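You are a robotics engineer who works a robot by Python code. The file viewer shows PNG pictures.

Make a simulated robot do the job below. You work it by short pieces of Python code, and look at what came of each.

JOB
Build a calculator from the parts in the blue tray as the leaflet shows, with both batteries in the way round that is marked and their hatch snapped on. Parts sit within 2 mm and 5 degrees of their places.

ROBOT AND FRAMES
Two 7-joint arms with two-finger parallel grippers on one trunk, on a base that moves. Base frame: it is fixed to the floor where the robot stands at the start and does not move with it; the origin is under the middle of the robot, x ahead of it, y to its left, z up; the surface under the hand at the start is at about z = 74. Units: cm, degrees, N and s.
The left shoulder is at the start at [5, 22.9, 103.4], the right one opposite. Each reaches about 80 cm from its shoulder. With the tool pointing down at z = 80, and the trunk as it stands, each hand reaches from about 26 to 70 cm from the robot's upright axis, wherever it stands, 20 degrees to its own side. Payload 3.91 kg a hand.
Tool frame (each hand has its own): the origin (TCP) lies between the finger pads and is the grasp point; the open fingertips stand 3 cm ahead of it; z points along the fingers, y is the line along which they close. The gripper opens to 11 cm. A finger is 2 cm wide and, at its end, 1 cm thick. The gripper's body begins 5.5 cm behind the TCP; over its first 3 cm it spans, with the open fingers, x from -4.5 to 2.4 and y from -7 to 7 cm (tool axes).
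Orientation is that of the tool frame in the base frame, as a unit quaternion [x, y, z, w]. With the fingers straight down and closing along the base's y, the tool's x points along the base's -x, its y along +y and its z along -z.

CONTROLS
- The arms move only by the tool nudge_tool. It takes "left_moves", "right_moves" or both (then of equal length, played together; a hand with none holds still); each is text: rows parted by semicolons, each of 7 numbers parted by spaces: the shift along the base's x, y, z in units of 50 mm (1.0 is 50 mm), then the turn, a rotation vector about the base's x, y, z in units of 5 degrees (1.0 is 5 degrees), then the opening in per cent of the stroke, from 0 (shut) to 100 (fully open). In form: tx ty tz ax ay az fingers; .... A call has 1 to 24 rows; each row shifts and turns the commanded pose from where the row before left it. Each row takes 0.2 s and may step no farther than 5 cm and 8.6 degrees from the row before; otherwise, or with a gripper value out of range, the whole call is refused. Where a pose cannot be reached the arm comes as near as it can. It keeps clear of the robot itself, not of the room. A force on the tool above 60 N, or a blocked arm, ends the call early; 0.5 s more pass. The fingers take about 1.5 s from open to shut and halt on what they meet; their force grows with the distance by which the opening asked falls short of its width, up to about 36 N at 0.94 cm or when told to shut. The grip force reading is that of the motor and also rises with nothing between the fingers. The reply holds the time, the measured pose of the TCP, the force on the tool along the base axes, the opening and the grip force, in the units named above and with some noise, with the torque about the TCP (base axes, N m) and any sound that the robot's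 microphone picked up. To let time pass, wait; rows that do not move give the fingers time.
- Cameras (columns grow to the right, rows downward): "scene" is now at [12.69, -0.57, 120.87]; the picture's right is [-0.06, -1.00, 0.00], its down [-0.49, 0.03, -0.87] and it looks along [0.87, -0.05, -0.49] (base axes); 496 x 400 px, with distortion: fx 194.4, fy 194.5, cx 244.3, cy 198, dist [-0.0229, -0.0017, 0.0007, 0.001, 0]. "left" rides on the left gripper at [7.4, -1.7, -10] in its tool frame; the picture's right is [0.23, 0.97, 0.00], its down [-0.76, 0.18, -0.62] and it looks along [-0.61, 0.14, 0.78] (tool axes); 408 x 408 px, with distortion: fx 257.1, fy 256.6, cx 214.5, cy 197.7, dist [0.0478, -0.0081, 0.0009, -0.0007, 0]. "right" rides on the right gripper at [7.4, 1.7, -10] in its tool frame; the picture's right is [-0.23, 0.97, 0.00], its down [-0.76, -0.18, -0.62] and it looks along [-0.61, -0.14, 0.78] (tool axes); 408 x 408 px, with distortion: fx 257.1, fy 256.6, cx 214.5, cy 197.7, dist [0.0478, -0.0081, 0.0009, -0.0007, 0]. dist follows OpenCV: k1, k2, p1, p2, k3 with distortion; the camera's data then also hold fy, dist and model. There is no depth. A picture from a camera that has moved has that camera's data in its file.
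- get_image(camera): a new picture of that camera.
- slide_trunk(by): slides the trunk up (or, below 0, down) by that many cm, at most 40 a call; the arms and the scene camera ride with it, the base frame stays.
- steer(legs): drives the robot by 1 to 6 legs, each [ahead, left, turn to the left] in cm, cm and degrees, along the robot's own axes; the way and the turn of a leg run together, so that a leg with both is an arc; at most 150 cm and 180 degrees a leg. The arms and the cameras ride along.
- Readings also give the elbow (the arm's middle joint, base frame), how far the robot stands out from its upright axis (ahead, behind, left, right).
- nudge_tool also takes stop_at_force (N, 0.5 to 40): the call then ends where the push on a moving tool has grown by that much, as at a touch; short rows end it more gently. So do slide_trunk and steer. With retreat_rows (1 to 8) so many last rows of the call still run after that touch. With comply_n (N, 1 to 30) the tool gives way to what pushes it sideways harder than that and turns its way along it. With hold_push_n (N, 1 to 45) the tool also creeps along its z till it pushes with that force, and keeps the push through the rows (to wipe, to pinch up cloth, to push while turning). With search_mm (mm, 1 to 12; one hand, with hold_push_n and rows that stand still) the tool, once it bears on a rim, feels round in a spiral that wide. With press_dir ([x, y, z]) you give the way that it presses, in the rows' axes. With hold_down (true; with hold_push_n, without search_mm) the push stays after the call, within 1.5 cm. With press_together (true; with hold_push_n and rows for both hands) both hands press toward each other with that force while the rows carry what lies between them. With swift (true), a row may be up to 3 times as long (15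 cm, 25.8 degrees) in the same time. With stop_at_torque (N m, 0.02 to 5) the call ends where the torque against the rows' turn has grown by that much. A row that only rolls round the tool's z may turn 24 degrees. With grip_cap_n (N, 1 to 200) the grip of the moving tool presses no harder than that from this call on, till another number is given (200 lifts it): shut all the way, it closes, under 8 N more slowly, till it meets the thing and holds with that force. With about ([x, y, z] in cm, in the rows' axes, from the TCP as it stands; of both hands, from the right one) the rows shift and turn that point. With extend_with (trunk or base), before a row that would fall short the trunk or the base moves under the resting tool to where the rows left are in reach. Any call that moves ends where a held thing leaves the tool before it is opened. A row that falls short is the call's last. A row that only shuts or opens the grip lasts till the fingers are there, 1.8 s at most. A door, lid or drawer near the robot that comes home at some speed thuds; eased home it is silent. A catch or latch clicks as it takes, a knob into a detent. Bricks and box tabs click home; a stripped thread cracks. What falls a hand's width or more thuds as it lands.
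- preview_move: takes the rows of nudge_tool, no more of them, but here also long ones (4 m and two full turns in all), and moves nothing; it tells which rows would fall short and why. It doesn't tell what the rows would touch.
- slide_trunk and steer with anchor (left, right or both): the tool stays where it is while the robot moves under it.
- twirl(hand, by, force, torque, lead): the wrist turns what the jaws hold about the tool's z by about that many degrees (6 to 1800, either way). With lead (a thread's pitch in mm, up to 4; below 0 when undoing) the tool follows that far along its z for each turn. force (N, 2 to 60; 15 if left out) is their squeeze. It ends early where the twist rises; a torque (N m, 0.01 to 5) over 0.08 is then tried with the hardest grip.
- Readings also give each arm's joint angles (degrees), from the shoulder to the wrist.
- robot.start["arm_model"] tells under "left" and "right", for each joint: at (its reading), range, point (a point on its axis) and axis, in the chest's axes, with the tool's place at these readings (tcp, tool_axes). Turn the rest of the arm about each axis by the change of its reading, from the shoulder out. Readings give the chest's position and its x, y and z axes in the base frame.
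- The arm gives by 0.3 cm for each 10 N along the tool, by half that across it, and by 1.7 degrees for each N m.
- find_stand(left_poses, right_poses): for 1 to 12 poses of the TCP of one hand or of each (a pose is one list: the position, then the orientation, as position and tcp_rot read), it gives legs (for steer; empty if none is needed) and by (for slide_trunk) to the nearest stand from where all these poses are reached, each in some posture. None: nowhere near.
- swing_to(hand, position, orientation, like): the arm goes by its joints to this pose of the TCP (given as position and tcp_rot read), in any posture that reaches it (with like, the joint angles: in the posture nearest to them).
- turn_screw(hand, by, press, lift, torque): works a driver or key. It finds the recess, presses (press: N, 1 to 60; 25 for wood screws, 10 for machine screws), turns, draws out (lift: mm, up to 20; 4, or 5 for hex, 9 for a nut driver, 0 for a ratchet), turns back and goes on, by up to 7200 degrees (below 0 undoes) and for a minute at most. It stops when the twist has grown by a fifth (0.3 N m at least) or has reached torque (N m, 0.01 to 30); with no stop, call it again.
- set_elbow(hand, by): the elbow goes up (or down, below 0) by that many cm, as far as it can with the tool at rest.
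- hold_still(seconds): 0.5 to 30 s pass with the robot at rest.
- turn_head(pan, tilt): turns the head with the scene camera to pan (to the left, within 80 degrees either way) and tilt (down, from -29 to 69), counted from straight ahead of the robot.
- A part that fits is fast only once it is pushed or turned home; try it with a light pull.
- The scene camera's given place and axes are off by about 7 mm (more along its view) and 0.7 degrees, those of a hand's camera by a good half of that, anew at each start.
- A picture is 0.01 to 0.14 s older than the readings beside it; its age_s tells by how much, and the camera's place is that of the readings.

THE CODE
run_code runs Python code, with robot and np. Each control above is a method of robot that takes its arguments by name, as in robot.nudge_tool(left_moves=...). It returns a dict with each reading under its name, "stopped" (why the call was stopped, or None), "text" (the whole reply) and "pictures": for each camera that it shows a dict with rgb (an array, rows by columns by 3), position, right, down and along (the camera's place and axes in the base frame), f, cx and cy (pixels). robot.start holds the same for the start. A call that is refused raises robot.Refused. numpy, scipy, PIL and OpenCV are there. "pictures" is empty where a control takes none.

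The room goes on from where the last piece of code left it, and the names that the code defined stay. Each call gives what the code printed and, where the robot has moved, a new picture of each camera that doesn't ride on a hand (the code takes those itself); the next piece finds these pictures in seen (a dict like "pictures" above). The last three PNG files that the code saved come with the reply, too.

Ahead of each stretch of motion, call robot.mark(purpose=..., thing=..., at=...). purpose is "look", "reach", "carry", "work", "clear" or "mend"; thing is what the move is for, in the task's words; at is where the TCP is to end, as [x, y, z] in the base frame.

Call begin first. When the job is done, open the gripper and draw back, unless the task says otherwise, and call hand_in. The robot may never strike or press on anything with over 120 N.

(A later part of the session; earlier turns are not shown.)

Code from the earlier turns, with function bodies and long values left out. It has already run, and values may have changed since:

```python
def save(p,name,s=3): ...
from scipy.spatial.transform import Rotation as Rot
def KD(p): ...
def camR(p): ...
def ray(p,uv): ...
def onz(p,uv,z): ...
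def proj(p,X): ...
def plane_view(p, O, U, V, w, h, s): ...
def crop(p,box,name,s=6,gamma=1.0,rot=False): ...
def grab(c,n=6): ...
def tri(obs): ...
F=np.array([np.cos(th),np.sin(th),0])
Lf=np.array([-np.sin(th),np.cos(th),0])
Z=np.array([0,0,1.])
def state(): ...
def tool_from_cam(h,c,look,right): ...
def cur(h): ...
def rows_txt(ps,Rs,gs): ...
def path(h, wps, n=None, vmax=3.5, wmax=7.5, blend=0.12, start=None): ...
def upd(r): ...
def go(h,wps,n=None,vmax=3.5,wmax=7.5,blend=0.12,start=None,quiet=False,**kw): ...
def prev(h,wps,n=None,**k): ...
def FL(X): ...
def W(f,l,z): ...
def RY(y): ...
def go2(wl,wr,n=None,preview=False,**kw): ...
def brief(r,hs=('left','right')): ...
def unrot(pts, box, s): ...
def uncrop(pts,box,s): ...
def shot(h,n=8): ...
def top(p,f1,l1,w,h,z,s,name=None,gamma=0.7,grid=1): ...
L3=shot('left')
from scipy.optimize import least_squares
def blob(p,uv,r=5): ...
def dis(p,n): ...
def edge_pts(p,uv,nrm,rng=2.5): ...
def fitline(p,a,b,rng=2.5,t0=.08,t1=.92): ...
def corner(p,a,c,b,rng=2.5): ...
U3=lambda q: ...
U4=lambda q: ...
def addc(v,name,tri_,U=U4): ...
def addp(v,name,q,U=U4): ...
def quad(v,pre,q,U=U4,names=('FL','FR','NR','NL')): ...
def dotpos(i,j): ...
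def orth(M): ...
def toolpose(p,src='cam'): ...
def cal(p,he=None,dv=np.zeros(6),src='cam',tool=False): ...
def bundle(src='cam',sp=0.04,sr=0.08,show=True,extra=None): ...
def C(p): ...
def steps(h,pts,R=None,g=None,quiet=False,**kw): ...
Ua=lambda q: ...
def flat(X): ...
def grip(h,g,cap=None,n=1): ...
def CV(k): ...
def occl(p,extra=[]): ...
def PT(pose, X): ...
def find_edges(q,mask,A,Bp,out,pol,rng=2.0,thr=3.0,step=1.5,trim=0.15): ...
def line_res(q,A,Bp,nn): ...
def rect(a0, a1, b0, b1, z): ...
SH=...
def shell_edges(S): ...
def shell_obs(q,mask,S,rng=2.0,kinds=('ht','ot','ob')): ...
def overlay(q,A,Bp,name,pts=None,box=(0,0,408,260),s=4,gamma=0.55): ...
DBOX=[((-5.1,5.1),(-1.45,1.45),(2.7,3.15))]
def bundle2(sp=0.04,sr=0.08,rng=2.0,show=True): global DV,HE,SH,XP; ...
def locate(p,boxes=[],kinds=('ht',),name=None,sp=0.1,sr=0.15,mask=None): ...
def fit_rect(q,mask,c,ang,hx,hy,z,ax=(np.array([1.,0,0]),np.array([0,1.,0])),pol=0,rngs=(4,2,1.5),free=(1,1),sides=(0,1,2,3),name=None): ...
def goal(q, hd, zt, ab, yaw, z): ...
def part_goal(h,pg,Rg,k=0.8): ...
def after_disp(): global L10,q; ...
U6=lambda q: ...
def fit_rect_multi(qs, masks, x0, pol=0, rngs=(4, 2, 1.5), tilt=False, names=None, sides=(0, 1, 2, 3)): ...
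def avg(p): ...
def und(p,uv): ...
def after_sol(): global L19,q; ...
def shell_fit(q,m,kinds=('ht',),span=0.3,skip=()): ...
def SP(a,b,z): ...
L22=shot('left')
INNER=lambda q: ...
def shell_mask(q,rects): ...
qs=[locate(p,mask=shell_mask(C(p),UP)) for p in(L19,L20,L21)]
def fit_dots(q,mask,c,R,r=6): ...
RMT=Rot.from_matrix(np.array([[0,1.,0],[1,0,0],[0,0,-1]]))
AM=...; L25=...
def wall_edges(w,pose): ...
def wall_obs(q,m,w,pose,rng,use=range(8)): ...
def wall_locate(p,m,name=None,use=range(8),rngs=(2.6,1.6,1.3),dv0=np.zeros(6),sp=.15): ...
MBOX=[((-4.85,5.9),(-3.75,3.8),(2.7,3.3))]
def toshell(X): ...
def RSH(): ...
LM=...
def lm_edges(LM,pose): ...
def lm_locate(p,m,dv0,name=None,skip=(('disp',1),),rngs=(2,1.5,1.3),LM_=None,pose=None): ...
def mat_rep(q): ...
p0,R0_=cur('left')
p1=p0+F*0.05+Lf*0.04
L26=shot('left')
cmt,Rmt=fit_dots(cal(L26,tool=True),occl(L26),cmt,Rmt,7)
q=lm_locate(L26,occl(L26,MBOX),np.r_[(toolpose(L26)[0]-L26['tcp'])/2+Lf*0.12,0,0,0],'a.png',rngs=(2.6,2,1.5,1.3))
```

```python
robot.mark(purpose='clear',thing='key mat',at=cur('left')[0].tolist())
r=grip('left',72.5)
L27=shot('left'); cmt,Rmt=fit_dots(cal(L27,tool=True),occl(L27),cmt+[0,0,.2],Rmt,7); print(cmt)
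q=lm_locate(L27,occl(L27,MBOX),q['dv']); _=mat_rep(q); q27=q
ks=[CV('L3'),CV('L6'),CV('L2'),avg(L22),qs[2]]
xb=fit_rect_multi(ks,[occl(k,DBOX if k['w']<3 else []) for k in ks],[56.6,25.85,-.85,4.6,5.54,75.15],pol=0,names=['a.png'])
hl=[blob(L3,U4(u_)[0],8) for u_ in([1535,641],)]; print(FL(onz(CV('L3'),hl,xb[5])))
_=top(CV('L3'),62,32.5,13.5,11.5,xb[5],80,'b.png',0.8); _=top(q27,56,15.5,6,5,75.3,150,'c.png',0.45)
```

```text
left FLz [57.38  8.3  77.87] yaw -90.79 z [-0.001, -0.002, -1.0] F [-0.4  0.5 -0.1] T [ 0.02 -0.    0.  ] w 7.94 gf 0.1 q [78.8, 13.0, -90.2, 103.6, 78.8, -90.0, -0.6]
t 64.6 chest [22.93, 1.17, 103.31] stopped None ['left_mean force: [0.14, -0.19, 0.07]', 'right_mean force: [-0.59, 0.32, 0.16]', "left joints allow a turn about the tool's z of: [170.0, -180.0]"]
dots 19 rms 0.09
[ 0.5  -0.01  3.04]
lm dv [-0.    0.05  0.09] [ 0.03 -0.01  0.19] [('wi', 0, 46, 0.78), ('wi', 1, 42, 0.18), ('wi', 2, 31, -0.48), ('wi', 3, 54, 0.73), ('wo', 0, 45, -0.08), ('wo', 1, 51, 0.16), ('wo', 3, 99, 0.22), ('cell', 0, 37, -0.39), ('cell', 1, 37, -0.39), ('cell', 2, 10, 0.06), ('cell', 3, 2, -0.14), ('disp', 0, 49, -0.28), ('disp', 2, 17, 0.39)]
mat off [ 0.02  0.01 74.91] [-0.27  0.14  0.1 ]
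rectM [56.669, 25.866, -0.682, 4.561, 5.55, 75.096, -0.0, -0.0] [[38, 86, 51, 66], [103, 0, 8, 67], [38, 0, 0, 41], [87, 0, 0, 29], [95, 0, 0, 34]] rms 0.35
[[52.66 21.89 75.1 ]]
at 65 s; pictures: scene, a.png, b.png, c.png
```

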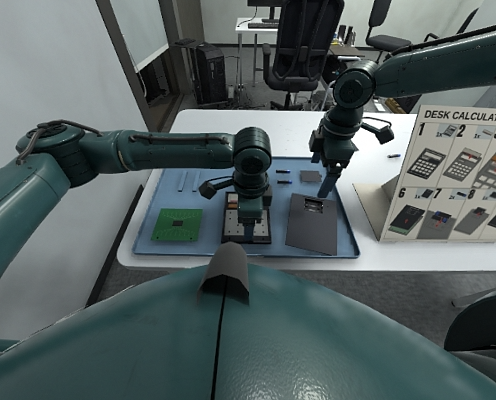

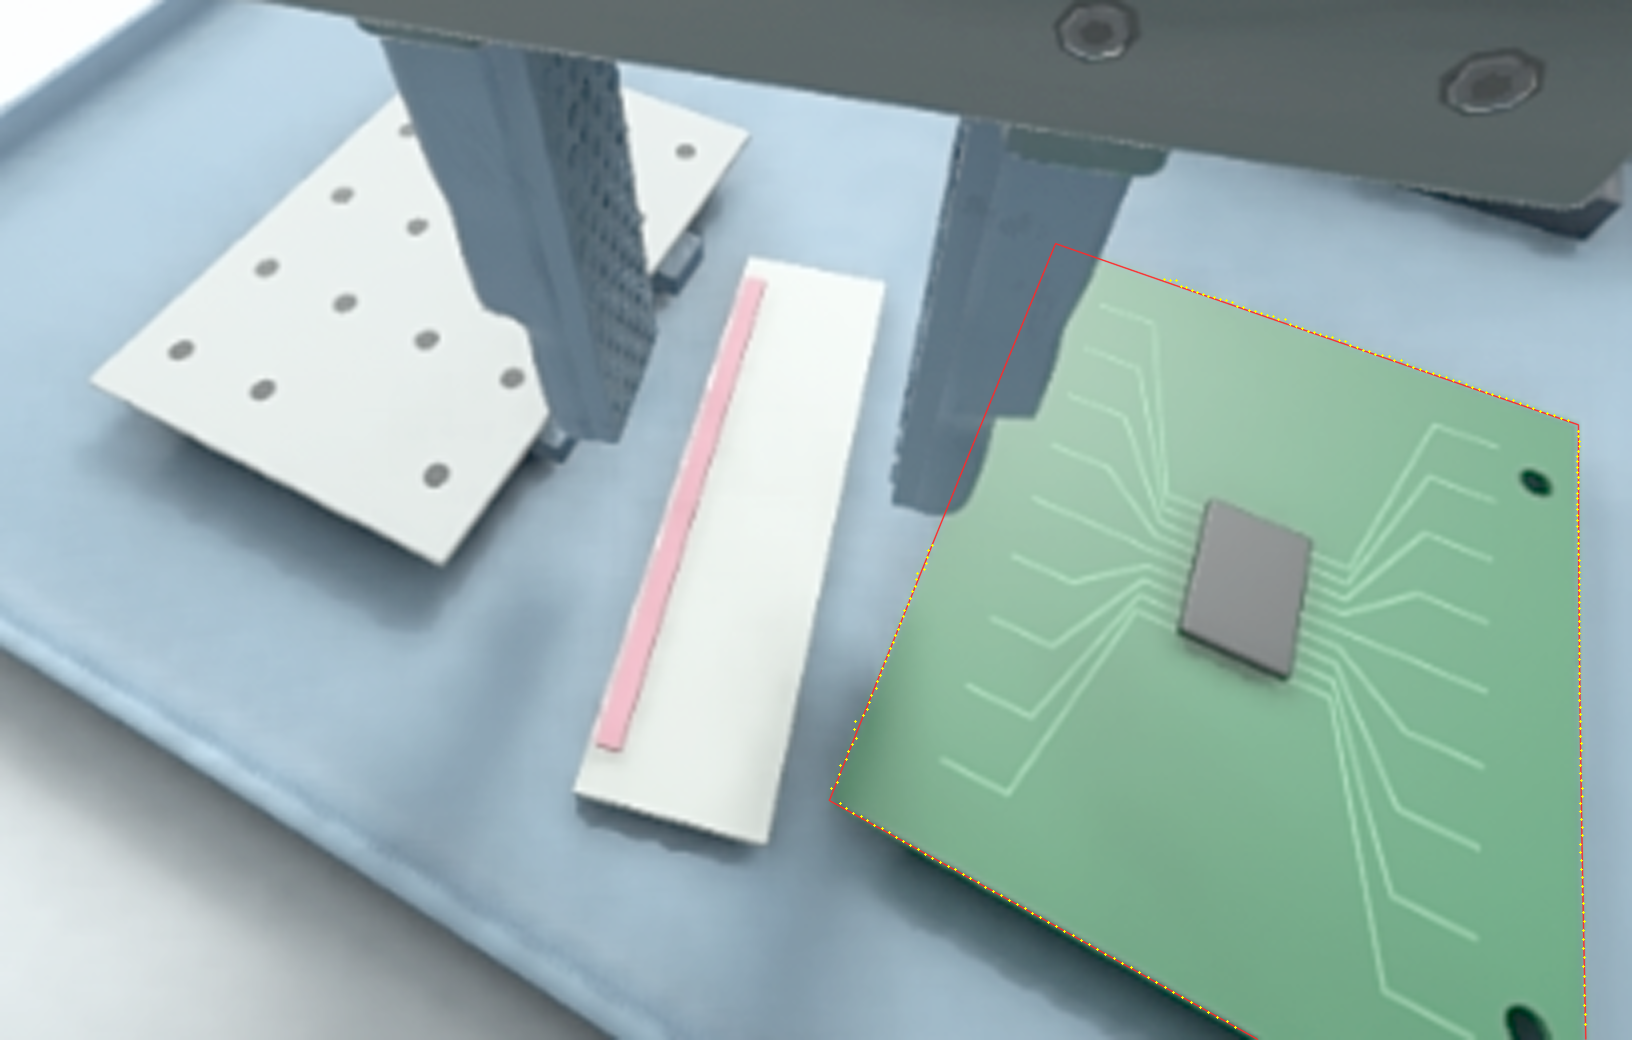

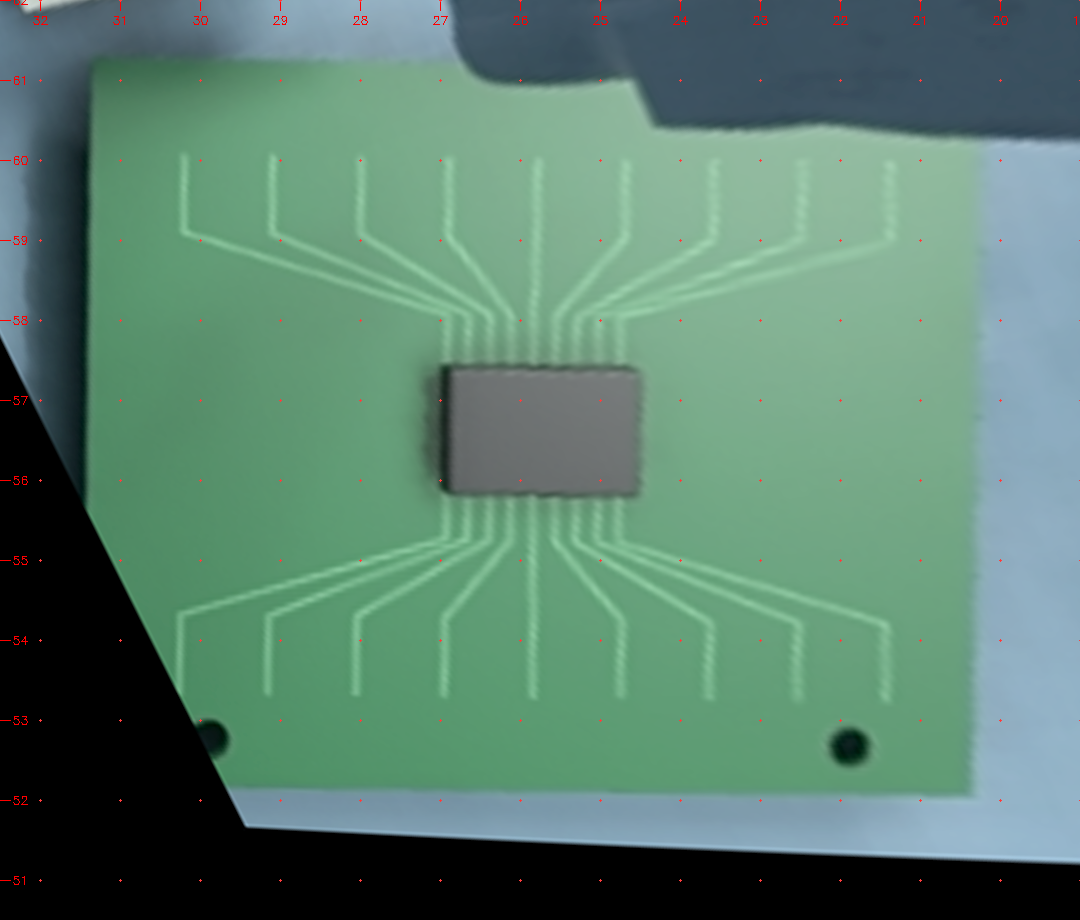

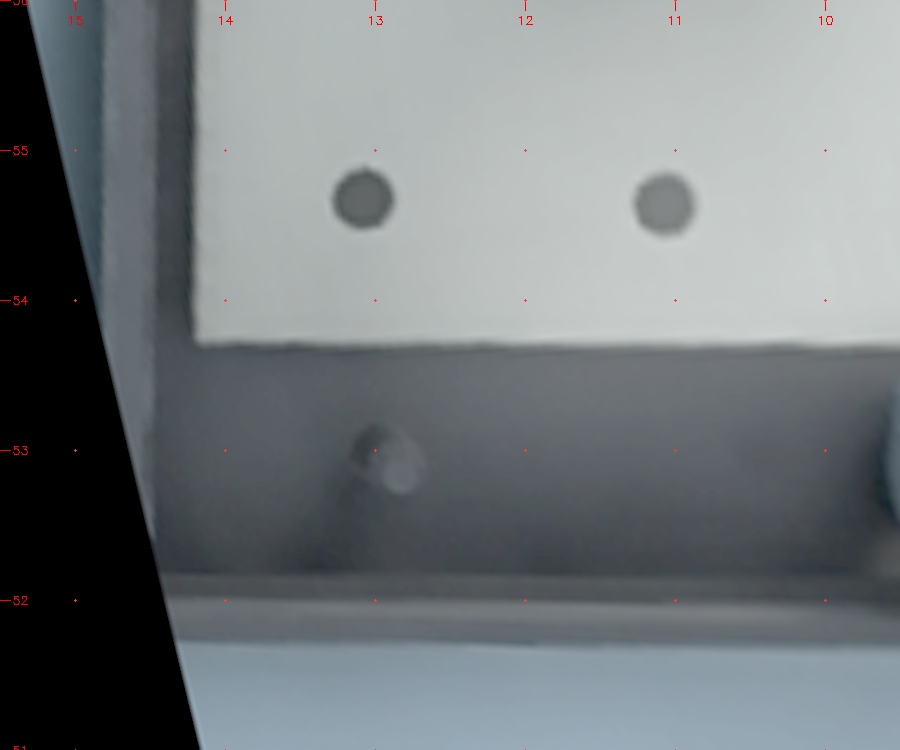

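```python
MATC=toshell(q27['t']+q27['Rt']@cmt)[0]
robot.mark(purpose='reach',thing='circuit board',at=W(56.68,25.25,78.0).tolist())
p0=cur('left')[0]
r=go('left',[(p0+Z*2.2,None,72.5),(W(56.68,25.25,80.6),RY(-90.75),90),(W(56.68,25.25,78.9),)],n=10)
L28=shot('left'); q=avg(L28)
x=fit_rect(q,occl(L28),xb[:2],xb[2],xb[3],xb[4],xb[5],ax=(F,Lf),name='a.png'); print(FL(q['t']))
def fit_plate(q,mask,c,R,ha,hb,pol=0,rngs=(4,2,1.5),name=None,sides=(0,1,2,3),tiltsd=5):
    Rr=rect(-ha,ha,-hb,hb,0); x=np.zeros(6)
    def E(x):
        Q=Rot.from_rotvec(np.radians(x[3:]))*R; return Q.apply([e[0] for e in Rr])+c+x[:3],Q.apply([e[1] for e in Rr])+c+x[:3],Q.apply([e[2] for e in Rr])
    for rng in rngs:
        A,Bp,N=E(x); I=[];UV=[]
        for i in sides:
            e=find_edges(q,mask,A[i],Bp[i],N[i],pol,rng); I+=[i]*len(e); UV+=list(e)
        nn=und(q,UV); I=np.array(I,int)
        s=least_squares(lambda x:np.r_[line_res(q,E(x)[0][I],E(x)[1][I],nn)/0.5,x/np.array([2,2,2,tiltsd,tiltsd,10])],x,loss='soft_l1'); x=s.x
    print('plate n',np.bincount(I,minlength=4),'rms %.2f'%(0.5*np.sqrt(np.mean(s.fun[:-6]**2))))
    if name: overlay(q,E(x)[0],E(x)[1],name,UV)
    return c+x[:3],Rot.from_rotvec(np.radians(x[3:]))*R
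cb0=q['Rt'].T@(W(x[0],x[1],xb[5])-q['t'])
cbt,Rbt=fit_plate(cal(L28,tool=True),occl(L28),cb0,RMT,4.56,5.55); print(cbt,np.degrees((Rbt*RMT.inv()).as_rotvec()))
```

```text
left FLz [56.86 25.32 79.09] yaw -91.04 z [0.0, 0.007, -1.0] F [ 0.1 -0.4  0.3] T [0.   0.   0.02] w 9.78 gf 0.0 q [78.8, 45.3, -88.3, 122.5, 80.0, -89.4, -14.1]
t 67.1 chest [22.92, 1.17, 103.36] stopped None ["left joints allow a turn about the tool's z of: [160.0, -190.0]"]
rect [56.643, 25.731, -0.982, 4.59, 5.605] n [103 104  83  85] rms 0.22
[[56.84 25.22 79.08]]
plate n [102 103  83  85] rms 0.22
[ 0.54 -0.22  3.89] [-0.07 -0.72 -0.05]
at 67 s; pictures: scene, a.png
```

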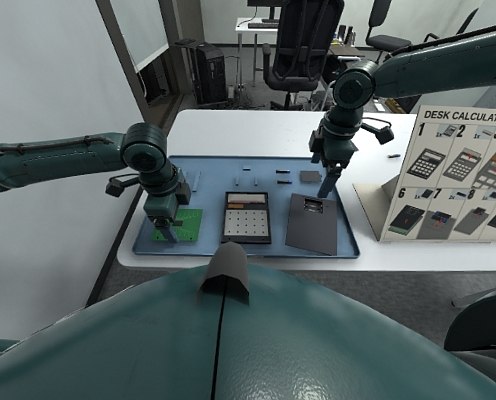

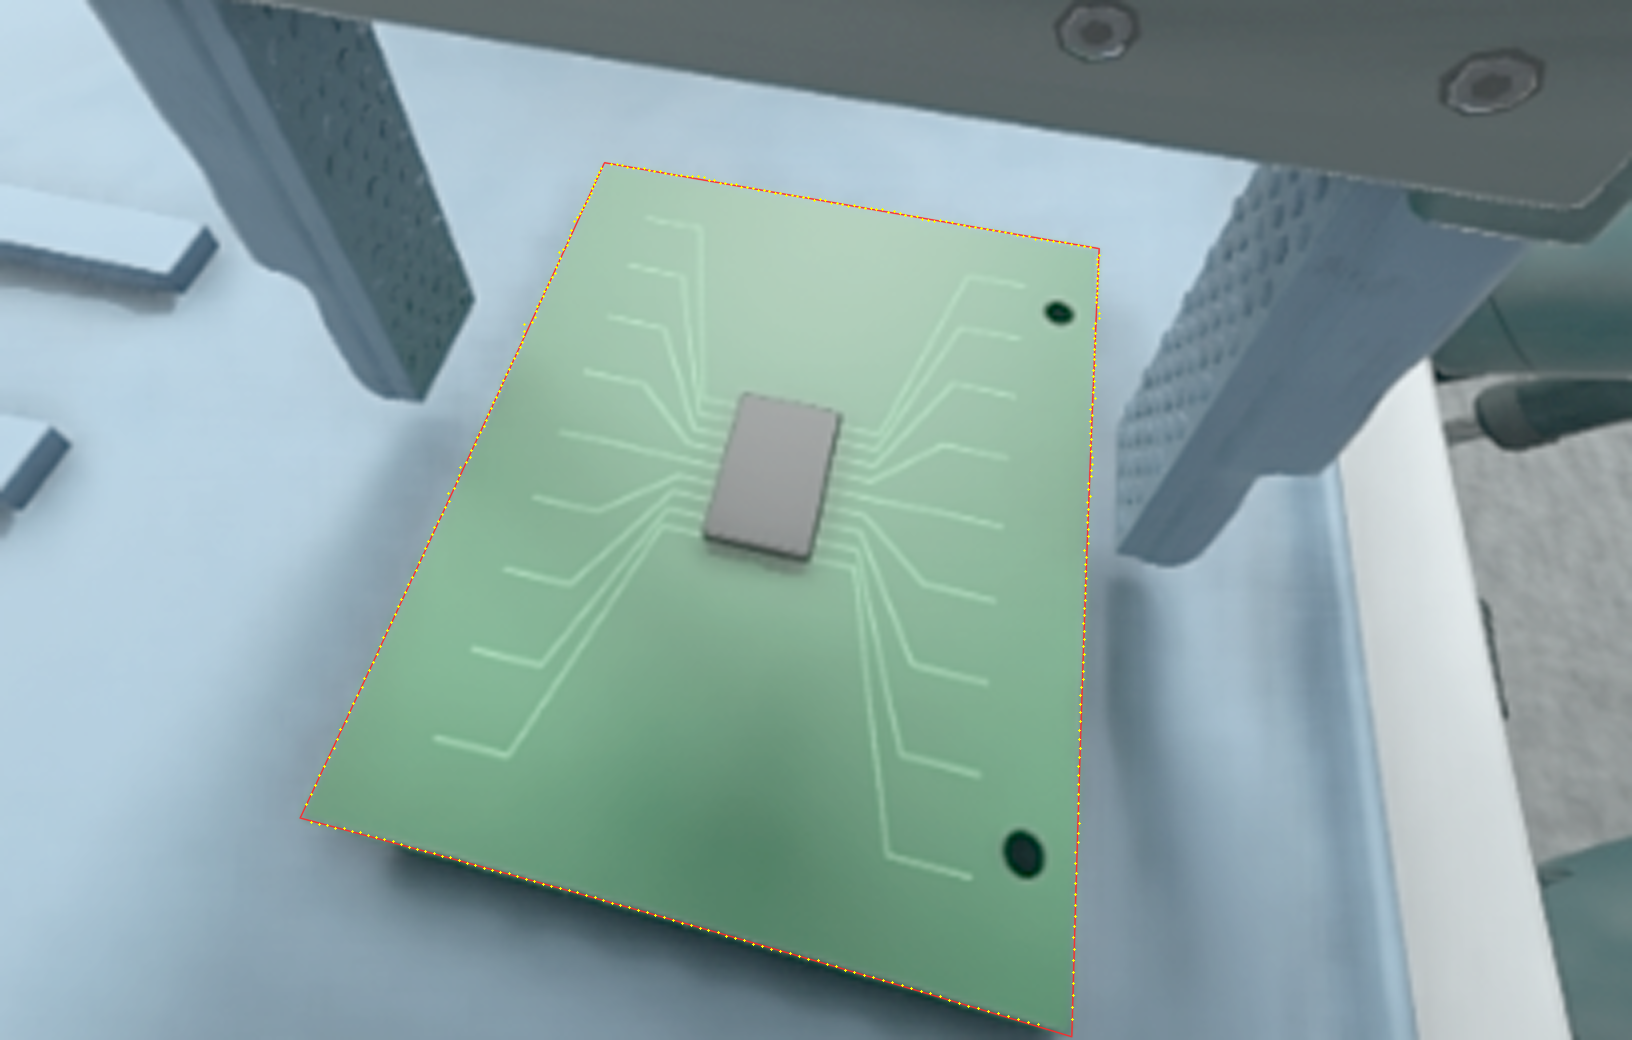

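```python
p0=cur('left')[0]
r=go('left',[(p0-F*0.19-Z*0.45,RY(-90.95)),(p0-F*0.19-Z*1.05,)],n=4)
L29=shot('left'); cbt,Rbt=fit_plate(cal(L29,tool=True),occl(L29),np.array([.54,0,2.85]),RMT,4.56,5.55); print(cbt,np.degrees((Rbt*RMT.inv()).as_rotvec()))
def take_board():
    global L30,cbt,Rbt
    r=grip('left',0,10)
    L30=shot('left'); cbt,Rbt=fit_plate(cal(L30,tool=True),occl(L30),cbt,Rbt,4.56,5.55,name='a.png'); print(cbt,np.degrees((Rbt*RMT.inv()).as_rotvec()))
if 2.7<cbt[2]<2.92: take_board()
```

```text
left FLz [56.51 25.31 78.04] yaw -90.88 z [-0.001, -0.002, -1.0] F [ 0.2  0.1 -0.2] T [ 0.02 -0.    0.  ] w 9.78 gf 0.0 q [77.4, 45.8, -89.0, 122.8, 78.4, -88.0, -14.1]
t 68.2 chest [22.93, 1.17, 103.36] stopped None ["left joints allow a turn about the tool's z of: [160.0, -190.0]"]
plate n [ 80 103  85  85] rms 0.22
[0.53 0.08 2.82] [ 0.   -0.2  -0.02]
left FLz [56.53 25.32 78.05] yaw -90.37 z [-0.002, 0.001, -1.0] F [-0.1  0.4  0.2] T [0.01 0.   0.  ] w 9.04 gf 6.1 q [77.3, 45.8, -88.9, 122.8, 78.4, -88.1, -13.7]
t 69.2 chest [22.93, 1.17, 103.36] stopped None ['left_mean force: [-0.06, -0.19, -0.29]', 'right_mean force: [-0.24, -0.1, 0.11]', "left joints allow a turn about the tool's z of: [160.0, -190.0]"]
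plate n [73 71 85 85] rms 0.24
[0.52 0.02 2.81] [-0.03 -0.26  0.35]
at 69 s; pictures: scene, a.png
```

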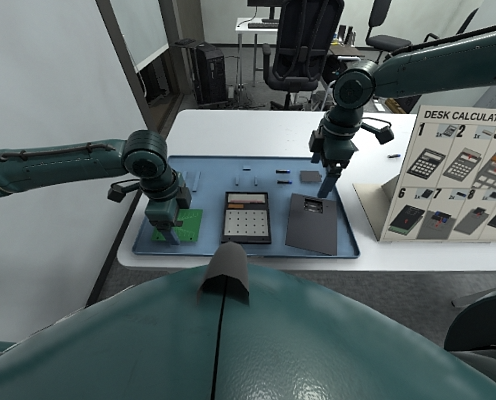

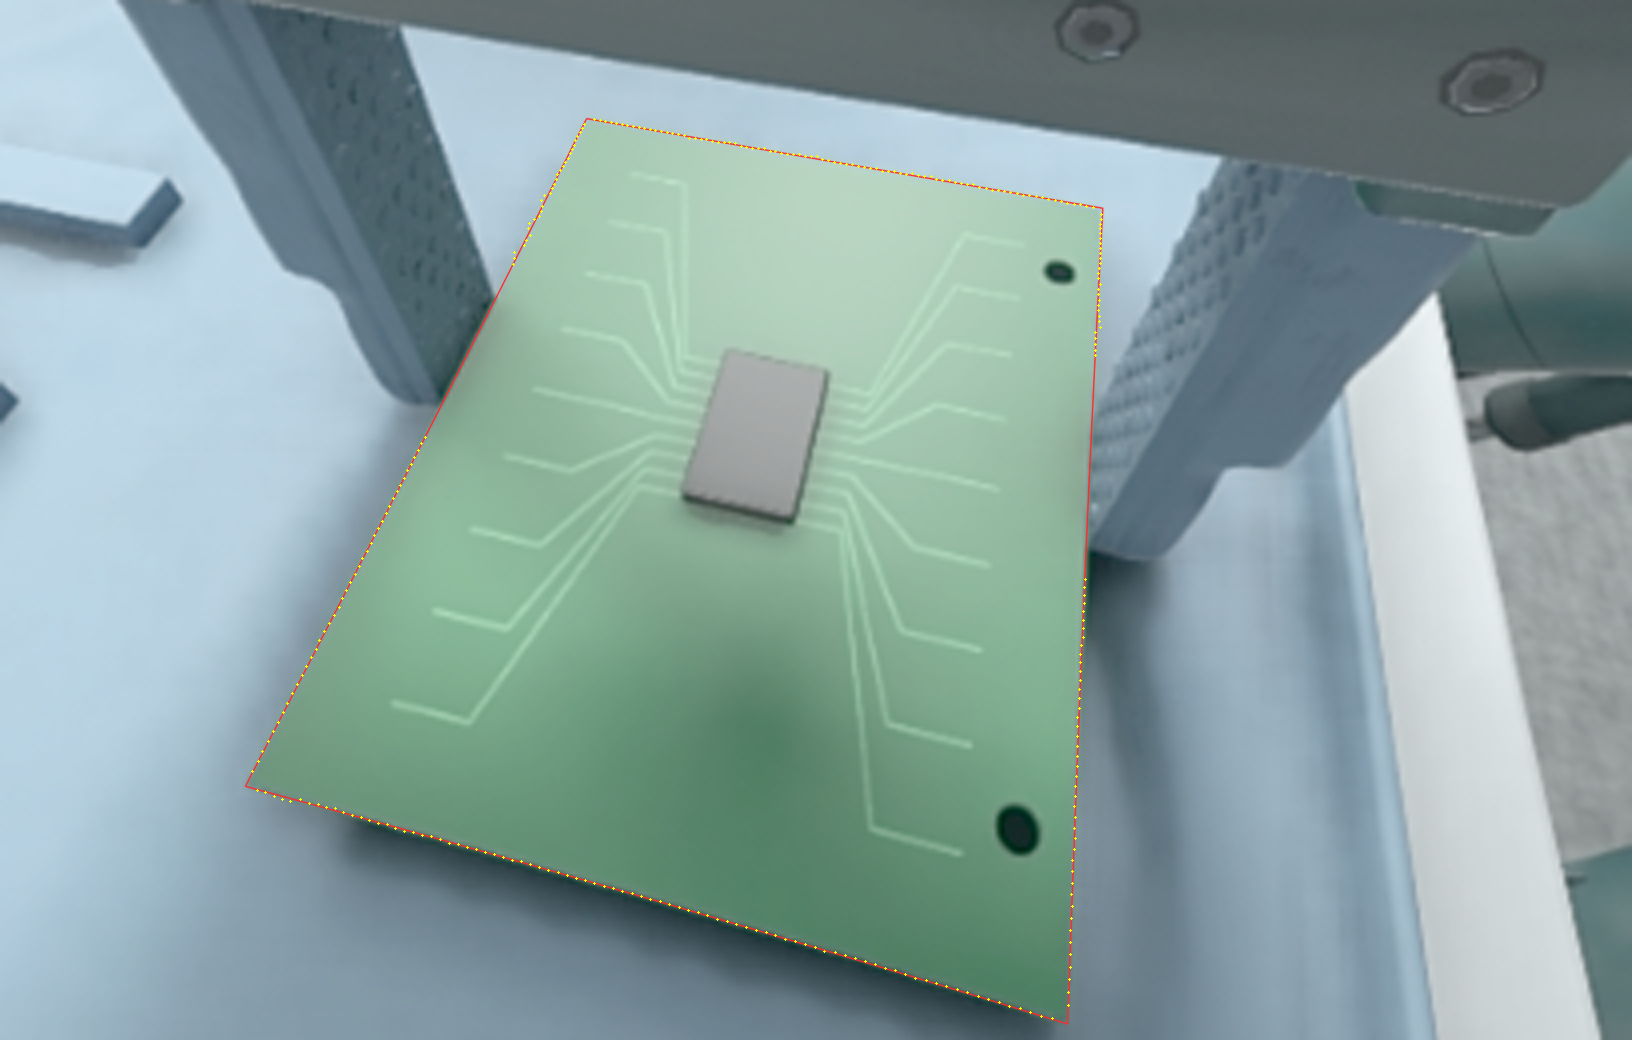

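```python
def board_in_hand(p):
    global cbt,Rbt,HOL
    qt=cal(p,tool=True); cbt,Rbt=fit_plate(qt,occl(p),cbt,Rbt,4.535,5.52,tiltsd=1)
    uv=[blob(p,proj(qt,cbt+Rbt.apply([-3.94,s*3.98,0]))[0],r_) for s,r_ in((1,9),(-1,6))]; d=ray(qt,uv); n=Rbt.apply([0,0,1]); o=qt['position']
    HOL=o+d*(((cbt-o)@n)/(d@n))[:,None]; print('board',cbt,np.degrees((Rbt*RMT.inv()).as_rotvec()),'holes',Rbt.inv().apply(HOL-cbt).round(3).tolist())
board_in_hand(L30)
AB=-2.53; RBg=RSH()*Rot.from_euler('y',3.8,degrees=True)
Rg=RBg*Rbt.inv(); pB=SP(AB,0,76.5)-Rg.apply(cbt); print(FL(pB))
robot.mark(purpose='carry',thing='circuit board',at=(pB-Z*0.8).tolist())
p0=cur('left')[0]; r=go('left',[(p0+Z*2.5,),(pB+Z*1.5,Rg),(pB,)],n=11)
L31=shot('left'); board_in_hand(L31)
BBOX=[((-5.0,6.1),(-4.55,4.6),(2.7,2.95))]
q=lm_locate(L31,occl(L31,BBOX),np.r_[(toolpose(L31)[0]-L31['tcp'])/2+Lf*0.08,0,0,0],'a.png',rngs=(2.6,2,1.5,1.3))
def brd_rep(q):
    c=toshell(q['t']+q['Rt']@cbt)[0]; w=np.degrees((RSH().inv()*Rot.from_matrix(q['Rt'])*Rbt).as_rotvec()); w_=q['w']/2
    print('board off',c-[AB,0,0],w,'holes',toshell(q['t']+HOL@q['Rt'].T).round(2).tolist(),'tips',toshell(q['t']+np.array([[0,w_+.5,3.12],[0,-w_-.3,3.12]])@q['Rt'].T).round(2).tolist()); return c-[AB,0,0],w
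off,w=brd_rep(q)
```

```text
plate n [73 71 84 84] rms 0.24
board [0.55 0.01 2.74] [-0.03 -0.25  0.35] holes [[-3.932, 3.965, 0.0], [-3.931, -3.984, -0.0]]
[[56.96  8.28 79.23]]
left FLz [56.98  8.3  79.02] yaw -90.40 z [-0.058, 0.003, -0.998] F [-0.5  0.4 -1.4] T [ 0.02 -0.01 -0.01] w 9.04 gf 6.3 q [79.0, 12.8, -88.1, 102.7, 82.7, -92.0, -1.1]
t 71.9 chest [22.93, 1.17, 103.35] stopped None ["left joints allow a turn about the tool's z of: [170.0, -180.0]"]
plate n [74 69 84 84] rms 0.28
board [0.56 0.01 2.73] [-0.06 -0.18  0.4 ] holes [[-3.927, 3.96, 0.0], [-3.921, -3.993, 0.0]]
lm dv [-0.07  0.03  0.12] [-0.01 -0.01  0.17] [('wi', 0, 41, 0.61), ('wi', 2, 19, -0.2), ('wi', 3, 4, 0.38), ('wo', 0, 40, -0.25), ('wo', 3, 17, -0.66), ('cell', 0, 37, 0.06), ('cell', 2, 7, 0.11), ('cell', 3, 6, -0.51), ('disp', 0, 45, -0.36), ('disp', 2, 15, 0.68)]
board off [-0.03  0.04 76.42] [-0.08  3.27 -0.19] holes [[-6.46, 4.02, 76.63], [-6.48, -3.94, 76.65]] tips [[2.43, -0.5, 75.74], [-7.4, -0.53, 76.31]]
at 72 s; pictures: scene, a.png
```

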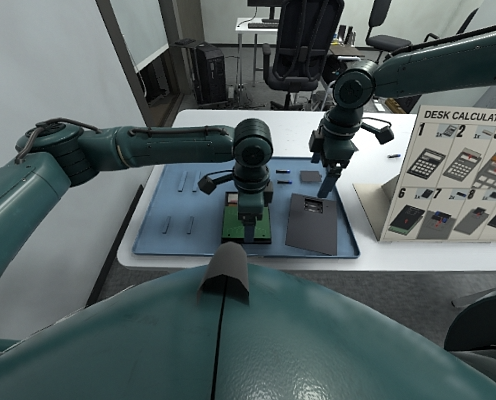

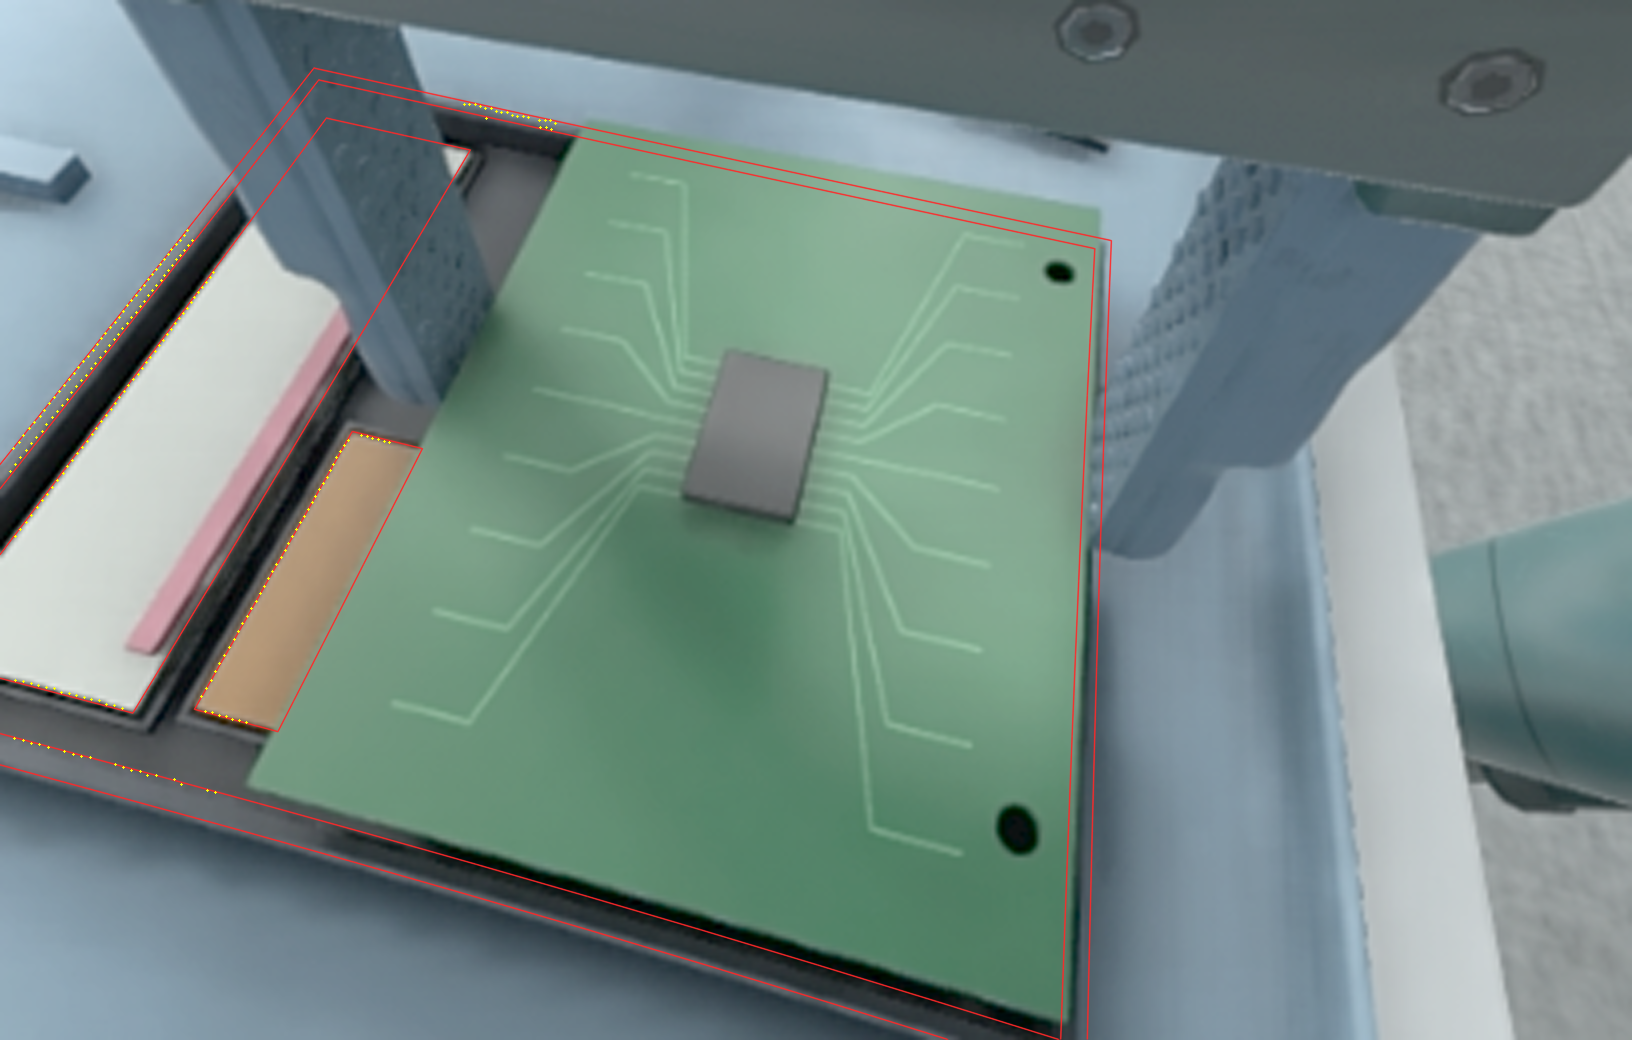

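```python
p0,R0_=cur('left'); p1=p0+F*0.01-Lf*0.03
r=steps('left',[p1-Z*d for d in [0.15,0.3,0.42,0.52,0.6,0.66]],stop_at_force=3)
L32=shot('left'); board_in_hand(L32)
q=lm_locate(L32,occl(L32,BBOX),np.r_[(toolpose(L32)[0]-L32['tcp'])/2+Lf*0.05,0,0,0],'a.png',rngs=(2.6,2,1.5,1.3)); off,w=brd_rep(q)
```

```text
left FLz [57.04  8.17 78.41] yaw -90.47 z [-0.064, 0.002, -0.998] F [-0.5  0.7  0.8] T [0.01 0.02 0.  ] w 9.04 gf 6.0 q [78.3, 12.6, -88.6, 101.8, 82.2, -91.4, -1.8]
t 73.2 chest [22.93, 1.17, 103.35] stopped None ["left joints allow a turn about the tool's z of: [170.0, -180.0]"]
plate n [74 70 84 75] rms 0.54
board [ 0.55 -0.01  2.67] [-1.54 -0.31  0.39] holes [[-3.918, 3.951, -0.0], [-3.912, -4.027, -0.0]]
lm dv [0.03 0.01 0.06] [ 0.02 -0.    0.73] [('wi', 0, 36, 0.79), ('wi', 1, 10, -0.38), ('wi', 2, 46, -0.44), ('wi', 3, 12, 0.05), ('wo', 0, 35, -0.08), ('wo', 1, 41, 0.48), ('wo', 3, 23, -0.1), ('cell', 0, 37, -0.4), ('cell', 2, 10, 0.3), ('cell', 3, 9, -0.09), ('disp', 0, 41, -0.28), ('disp', 2, 11, 0.37)]
board off [ 0.1  -0.11 75.81] [-0.26  2.12  0.33] holes [[-6.37, 3.82, 75.93], [-6.32, -4.15, 75.97]] tips [[2.57, -0.6, 75.04], [-7.25, -0.72, 75.67]]
at 73 s; pictures: scene, a.png
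```

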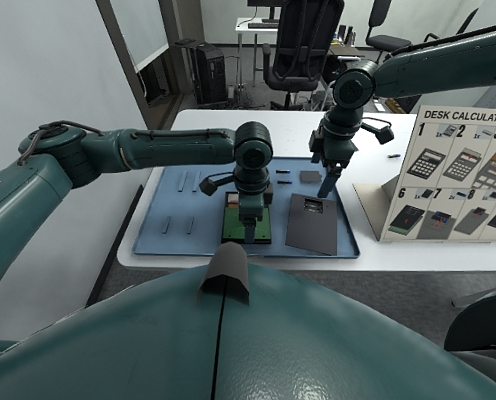

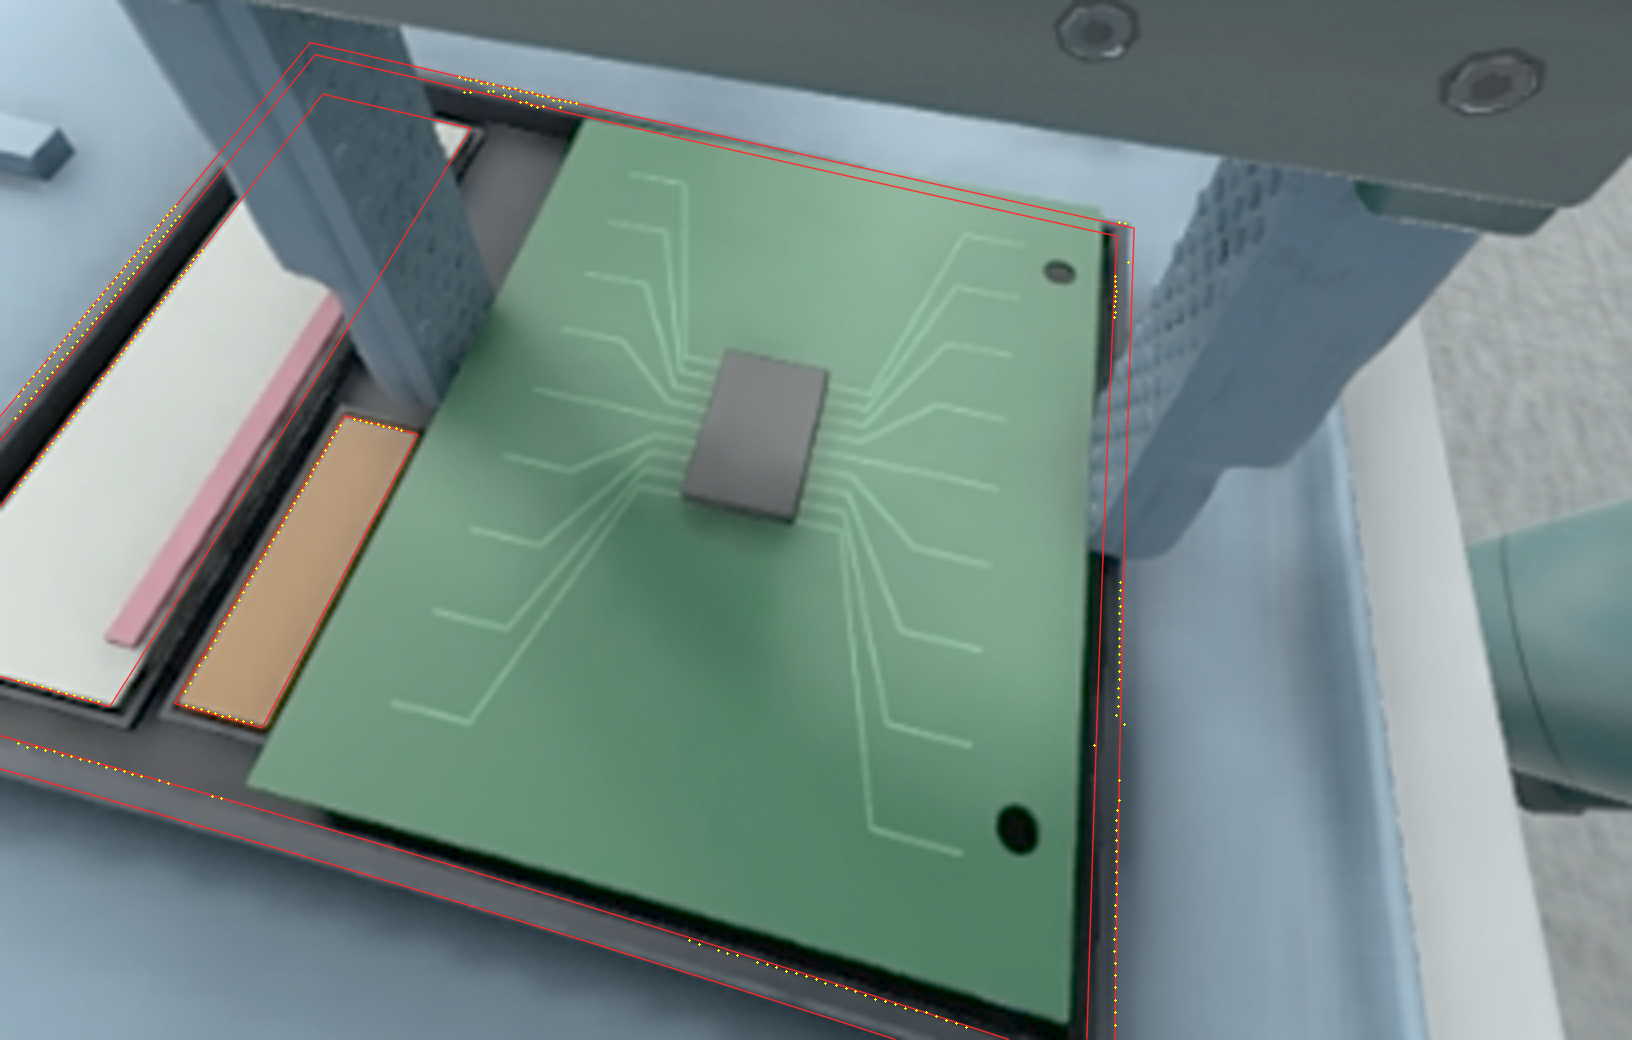

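```python
cbt=np.array([.555,.01,2.735]); Rbt=Rot.from_rotvec(np.radians([-.04,-.2,.38]))*RMT; HOL=cbt+Rbt.apply([[-3.927,3.962,0],[-3.925,-3.99,0]])
off,w=brd_rep(q)
p0,R0_=cur('left')
r=steps('left',[p0-F*off[0]*.8-Lf*off[1]*.8-Z*0.02])
L33=shot('left')
q=lm_locate(L33,occl(L33,BBOX),np.r_[(toolpose(L33)[0]-L33['tcp'])/2+Lf*0.05,0,0,.5],'a.png',rngs=(2.6,2,1.5,1.3)); off,w=brd_rep(q)
```

```text
board off [ 0.12 -0.11 75.74] [-0.16  3.62  0.33] holes [[-6.36, 3.83, 75.98], [-6.31, -4.12, 76.0]] tips [[2.57, -0.6, 75.04], [-7.25, -0.72, 75.67]]
left FLz [56.86  8.39 78.58] yaw -90.47 z [-0.064, 0.002, -0.998] F [-0.4  0.6 -0.8] T [0.03 0.   0.01] w 9.04 gf 6.8 q [78.2, 12.8, -88.6, 102.4, 82.1, -91.5, -1.4]
t 73.7 chest [22.93, 1.17, 103.35] stopped None ["left joints allow a turn about the tool's z of: [170.0, -180.0]"]
lm dv [-0.01 -0.08 -0.1 ] [0.01 0.01 0.12] [('wi', 0, 35, 0.78), ('wi', 2, 16, -0.47), ('wi', 3, 13, -0.18), ('wo', 0, 34, -0.09), ('wo', 1, 50, -0.12), ('wo', 3, 25, 0.12), ('cell', 0, 37, -0.2), ('cell', 1, 7, -0.1), ('cell', 2, 10, 0.01), ('cell', 3, 9, -0.09), ('disp', 0, 40, -0.19), ('disp', 2, 10, 0.48)]
board off [-0.1   0.02 75.75] [-0.15  3.63 -0.27] holes [[-6.53, 4.0, 75.99], [-6.56, -3.95, 76.01]] tips [[2.35, -0.52, 75.05], [-7.47, -0.54, 75.68]]
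at 74 s; pictures: scene, a.png
```

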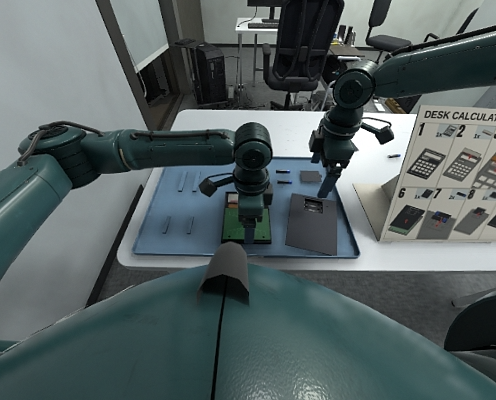

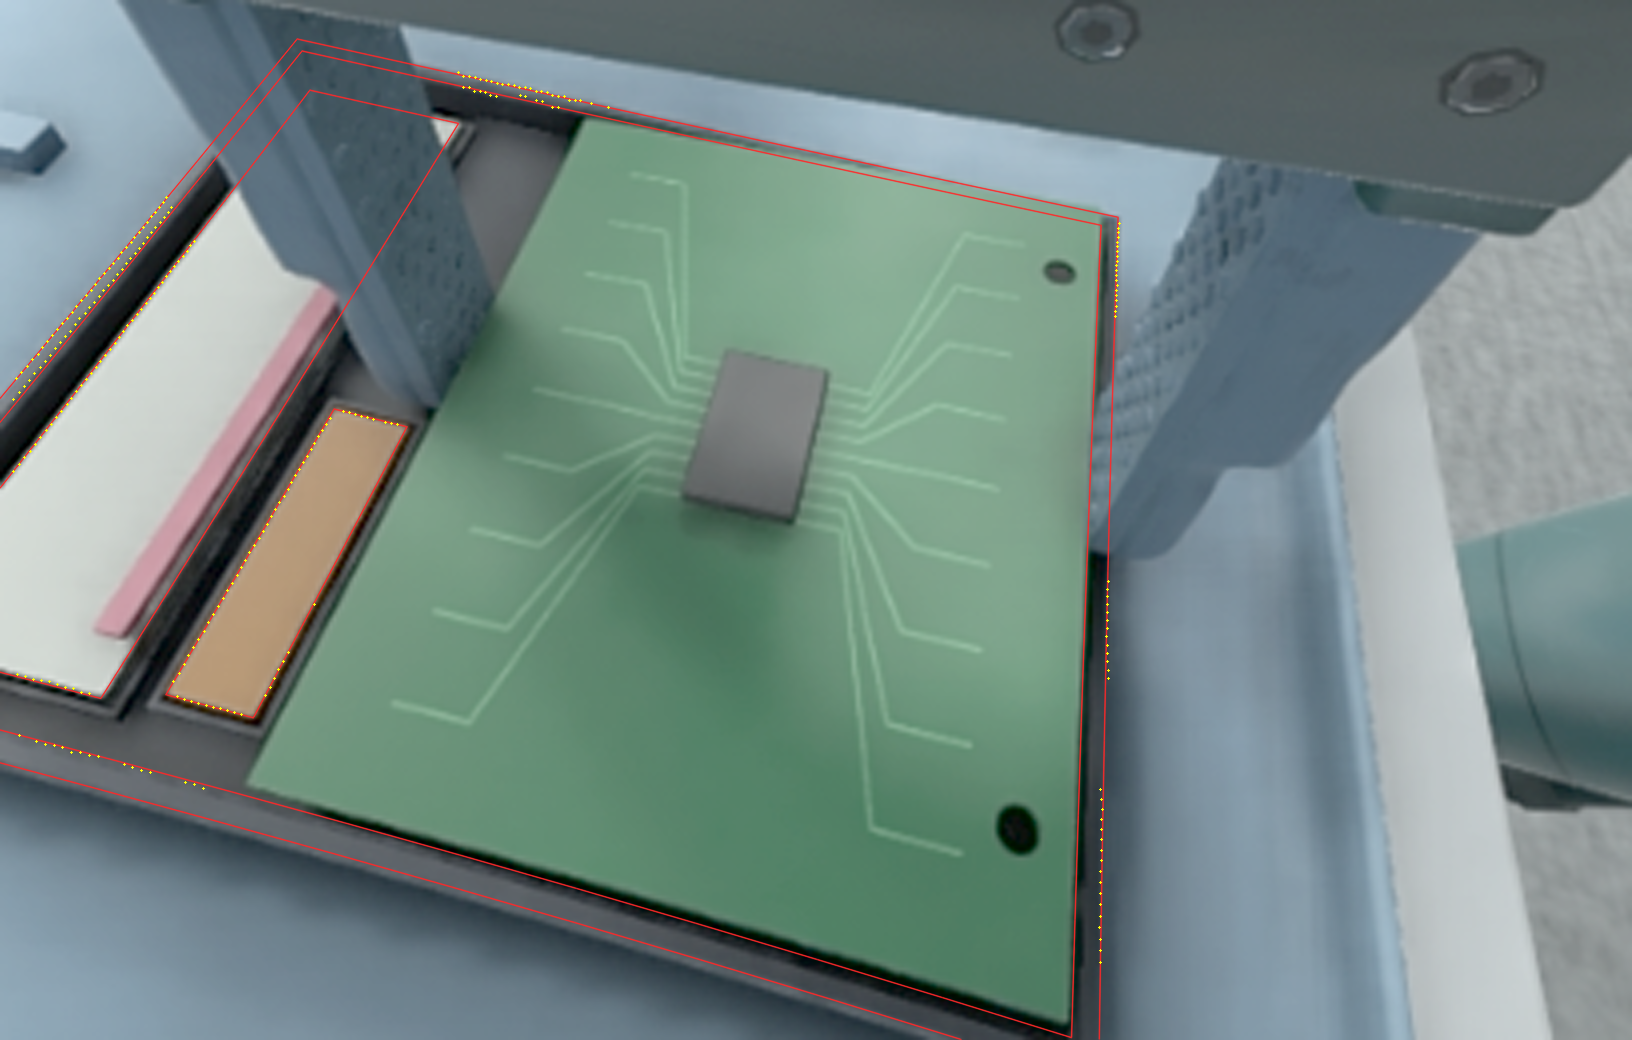

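```python
r=steps('left',[cur('left')[0]+F*0.055-Z*0.02])
L33=shot('left')
q=lm_locate(L33,occl(L33,BBOX),np.r_[(toolpose(L33)[0]-L33['tcp'])/2+Lf*0.03,0,0,.2],rngs=(2.6,2,1.5,1.3)); off,w=brd_rep(q)
def after_board():
    global L34,q,cbt,Rbt
    robot.mark(purpose='clear',thing='circuit board',at=cur('left')[0].tolist())
    r=grip('left',86.5); L34=shot('left'); crop(L34,(60,0,408,250),'a.png',4,0.6,rot=True)
    q=lm_locate(L34,occl(L34,BBOX),q['dv']); _=top(q,63,16,14,12,75.07,80,'b.png',0.6)
if -0.065<off[0]<0.05 and abs(off[1])<0.06: after_board()
```

```text
left FLz [56.88  8.29 78.43] yaw -90.47 z [-0.064, 0.002, -0.998] F [ 0.2 -0.4  0.4] T [-0.01  0.01  0.03] w 9.04 gf 6.0 q [78.2, 12.8, -88.6, 102.2, 82.2, -91.5, -1.6]
t 74.3 chest [22.93, 1.17, 103.35] stopped None ["left joints allow a turn about the tool's z of: [170.0, -180.0]"]
lm dv [0.04 0.07 0.01] [0.01 0.   0.16] [('wi', 0, 35, 0.69), ('wi', 2, 17, -0.47), ('wi', 3, 14, -0.22), ('wo', 0, 34, -0.13), ('wo', 1, 54, 0.06), ('wo', 3, 36, 0.13), ('cell', 0, 37, -0.2), ('cell', 2, 10, 0.11), ('cell', 3, 2, -0.03), ('disp', 0, 40, -0.28), ('disp', 2, 11, 0.49)]
board off [-0.03  0.07 75.71] [-0.15  3.62 -0.23] holes [[-6.46, 4.05, 75.95], [-6.49, -3.9, 75.97]] tips [[2.42, -0.47, 75.01], [-7.4, -0.49, 75.63]]
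at 74 s; pictures: scene
```

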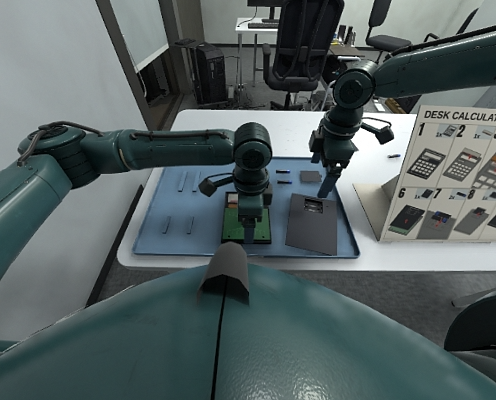

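```python
after_board()
cbw,Rbw=fit_plate(q,occl(L34),SP(AB,0,75.07),RSH(),4.535,5.52,rngs=(3,2,1.5),tiltsd=3); print(toshell(cbw),np.degrees((RSH().inv()*Rbw).as_rotvec()))
```

```text
left FLz [56.89  8.28 78.43] yaw -90.47 z [-0.064, 0.002, -0.998] F [-0.2  0.  -0.7] T [-0.02  0.    0.02] w 9.54 gf 0.0 q [78.2, 12.8, -88.6, 102.2, 82.2, -91.4, -1.6]
t 74.9 chest [22.93, 1.17, 103.35] stopped None ['left_mean force: [0.03, 0.23, -0.36]', 'right_mean force: [0.04, -0.04, -0.01]', "left joints allow a turn about the tool's z of: [170.0, -180.0]"]
lm dv [ 0.07  0.08 -0.  ] [0.   0.   0.09] [('wi', 0, 33, 0.68), ('wi', 2, 16, -0.39), ('wi', 3, 16, 0.06), ('wo', 0, 32, -0.18), ('wo', 1, 27, -0.01), ('wo', 3, 44, -0.08), ('cell', 0, 37, -0.11), ('cell', 2, 10, 0.0), ('disp', 0, 38, -0.29), ('disp', 2, 11, 0.57), ('disp', 3, 1, -0.09)]
plate n [ 81 103  84  84] rms 0.12
[[-2.54  0.05 75.11]] [-0.11  0.11 -0.09]
at 75 s; pictures: scene, a.png, b.png
```

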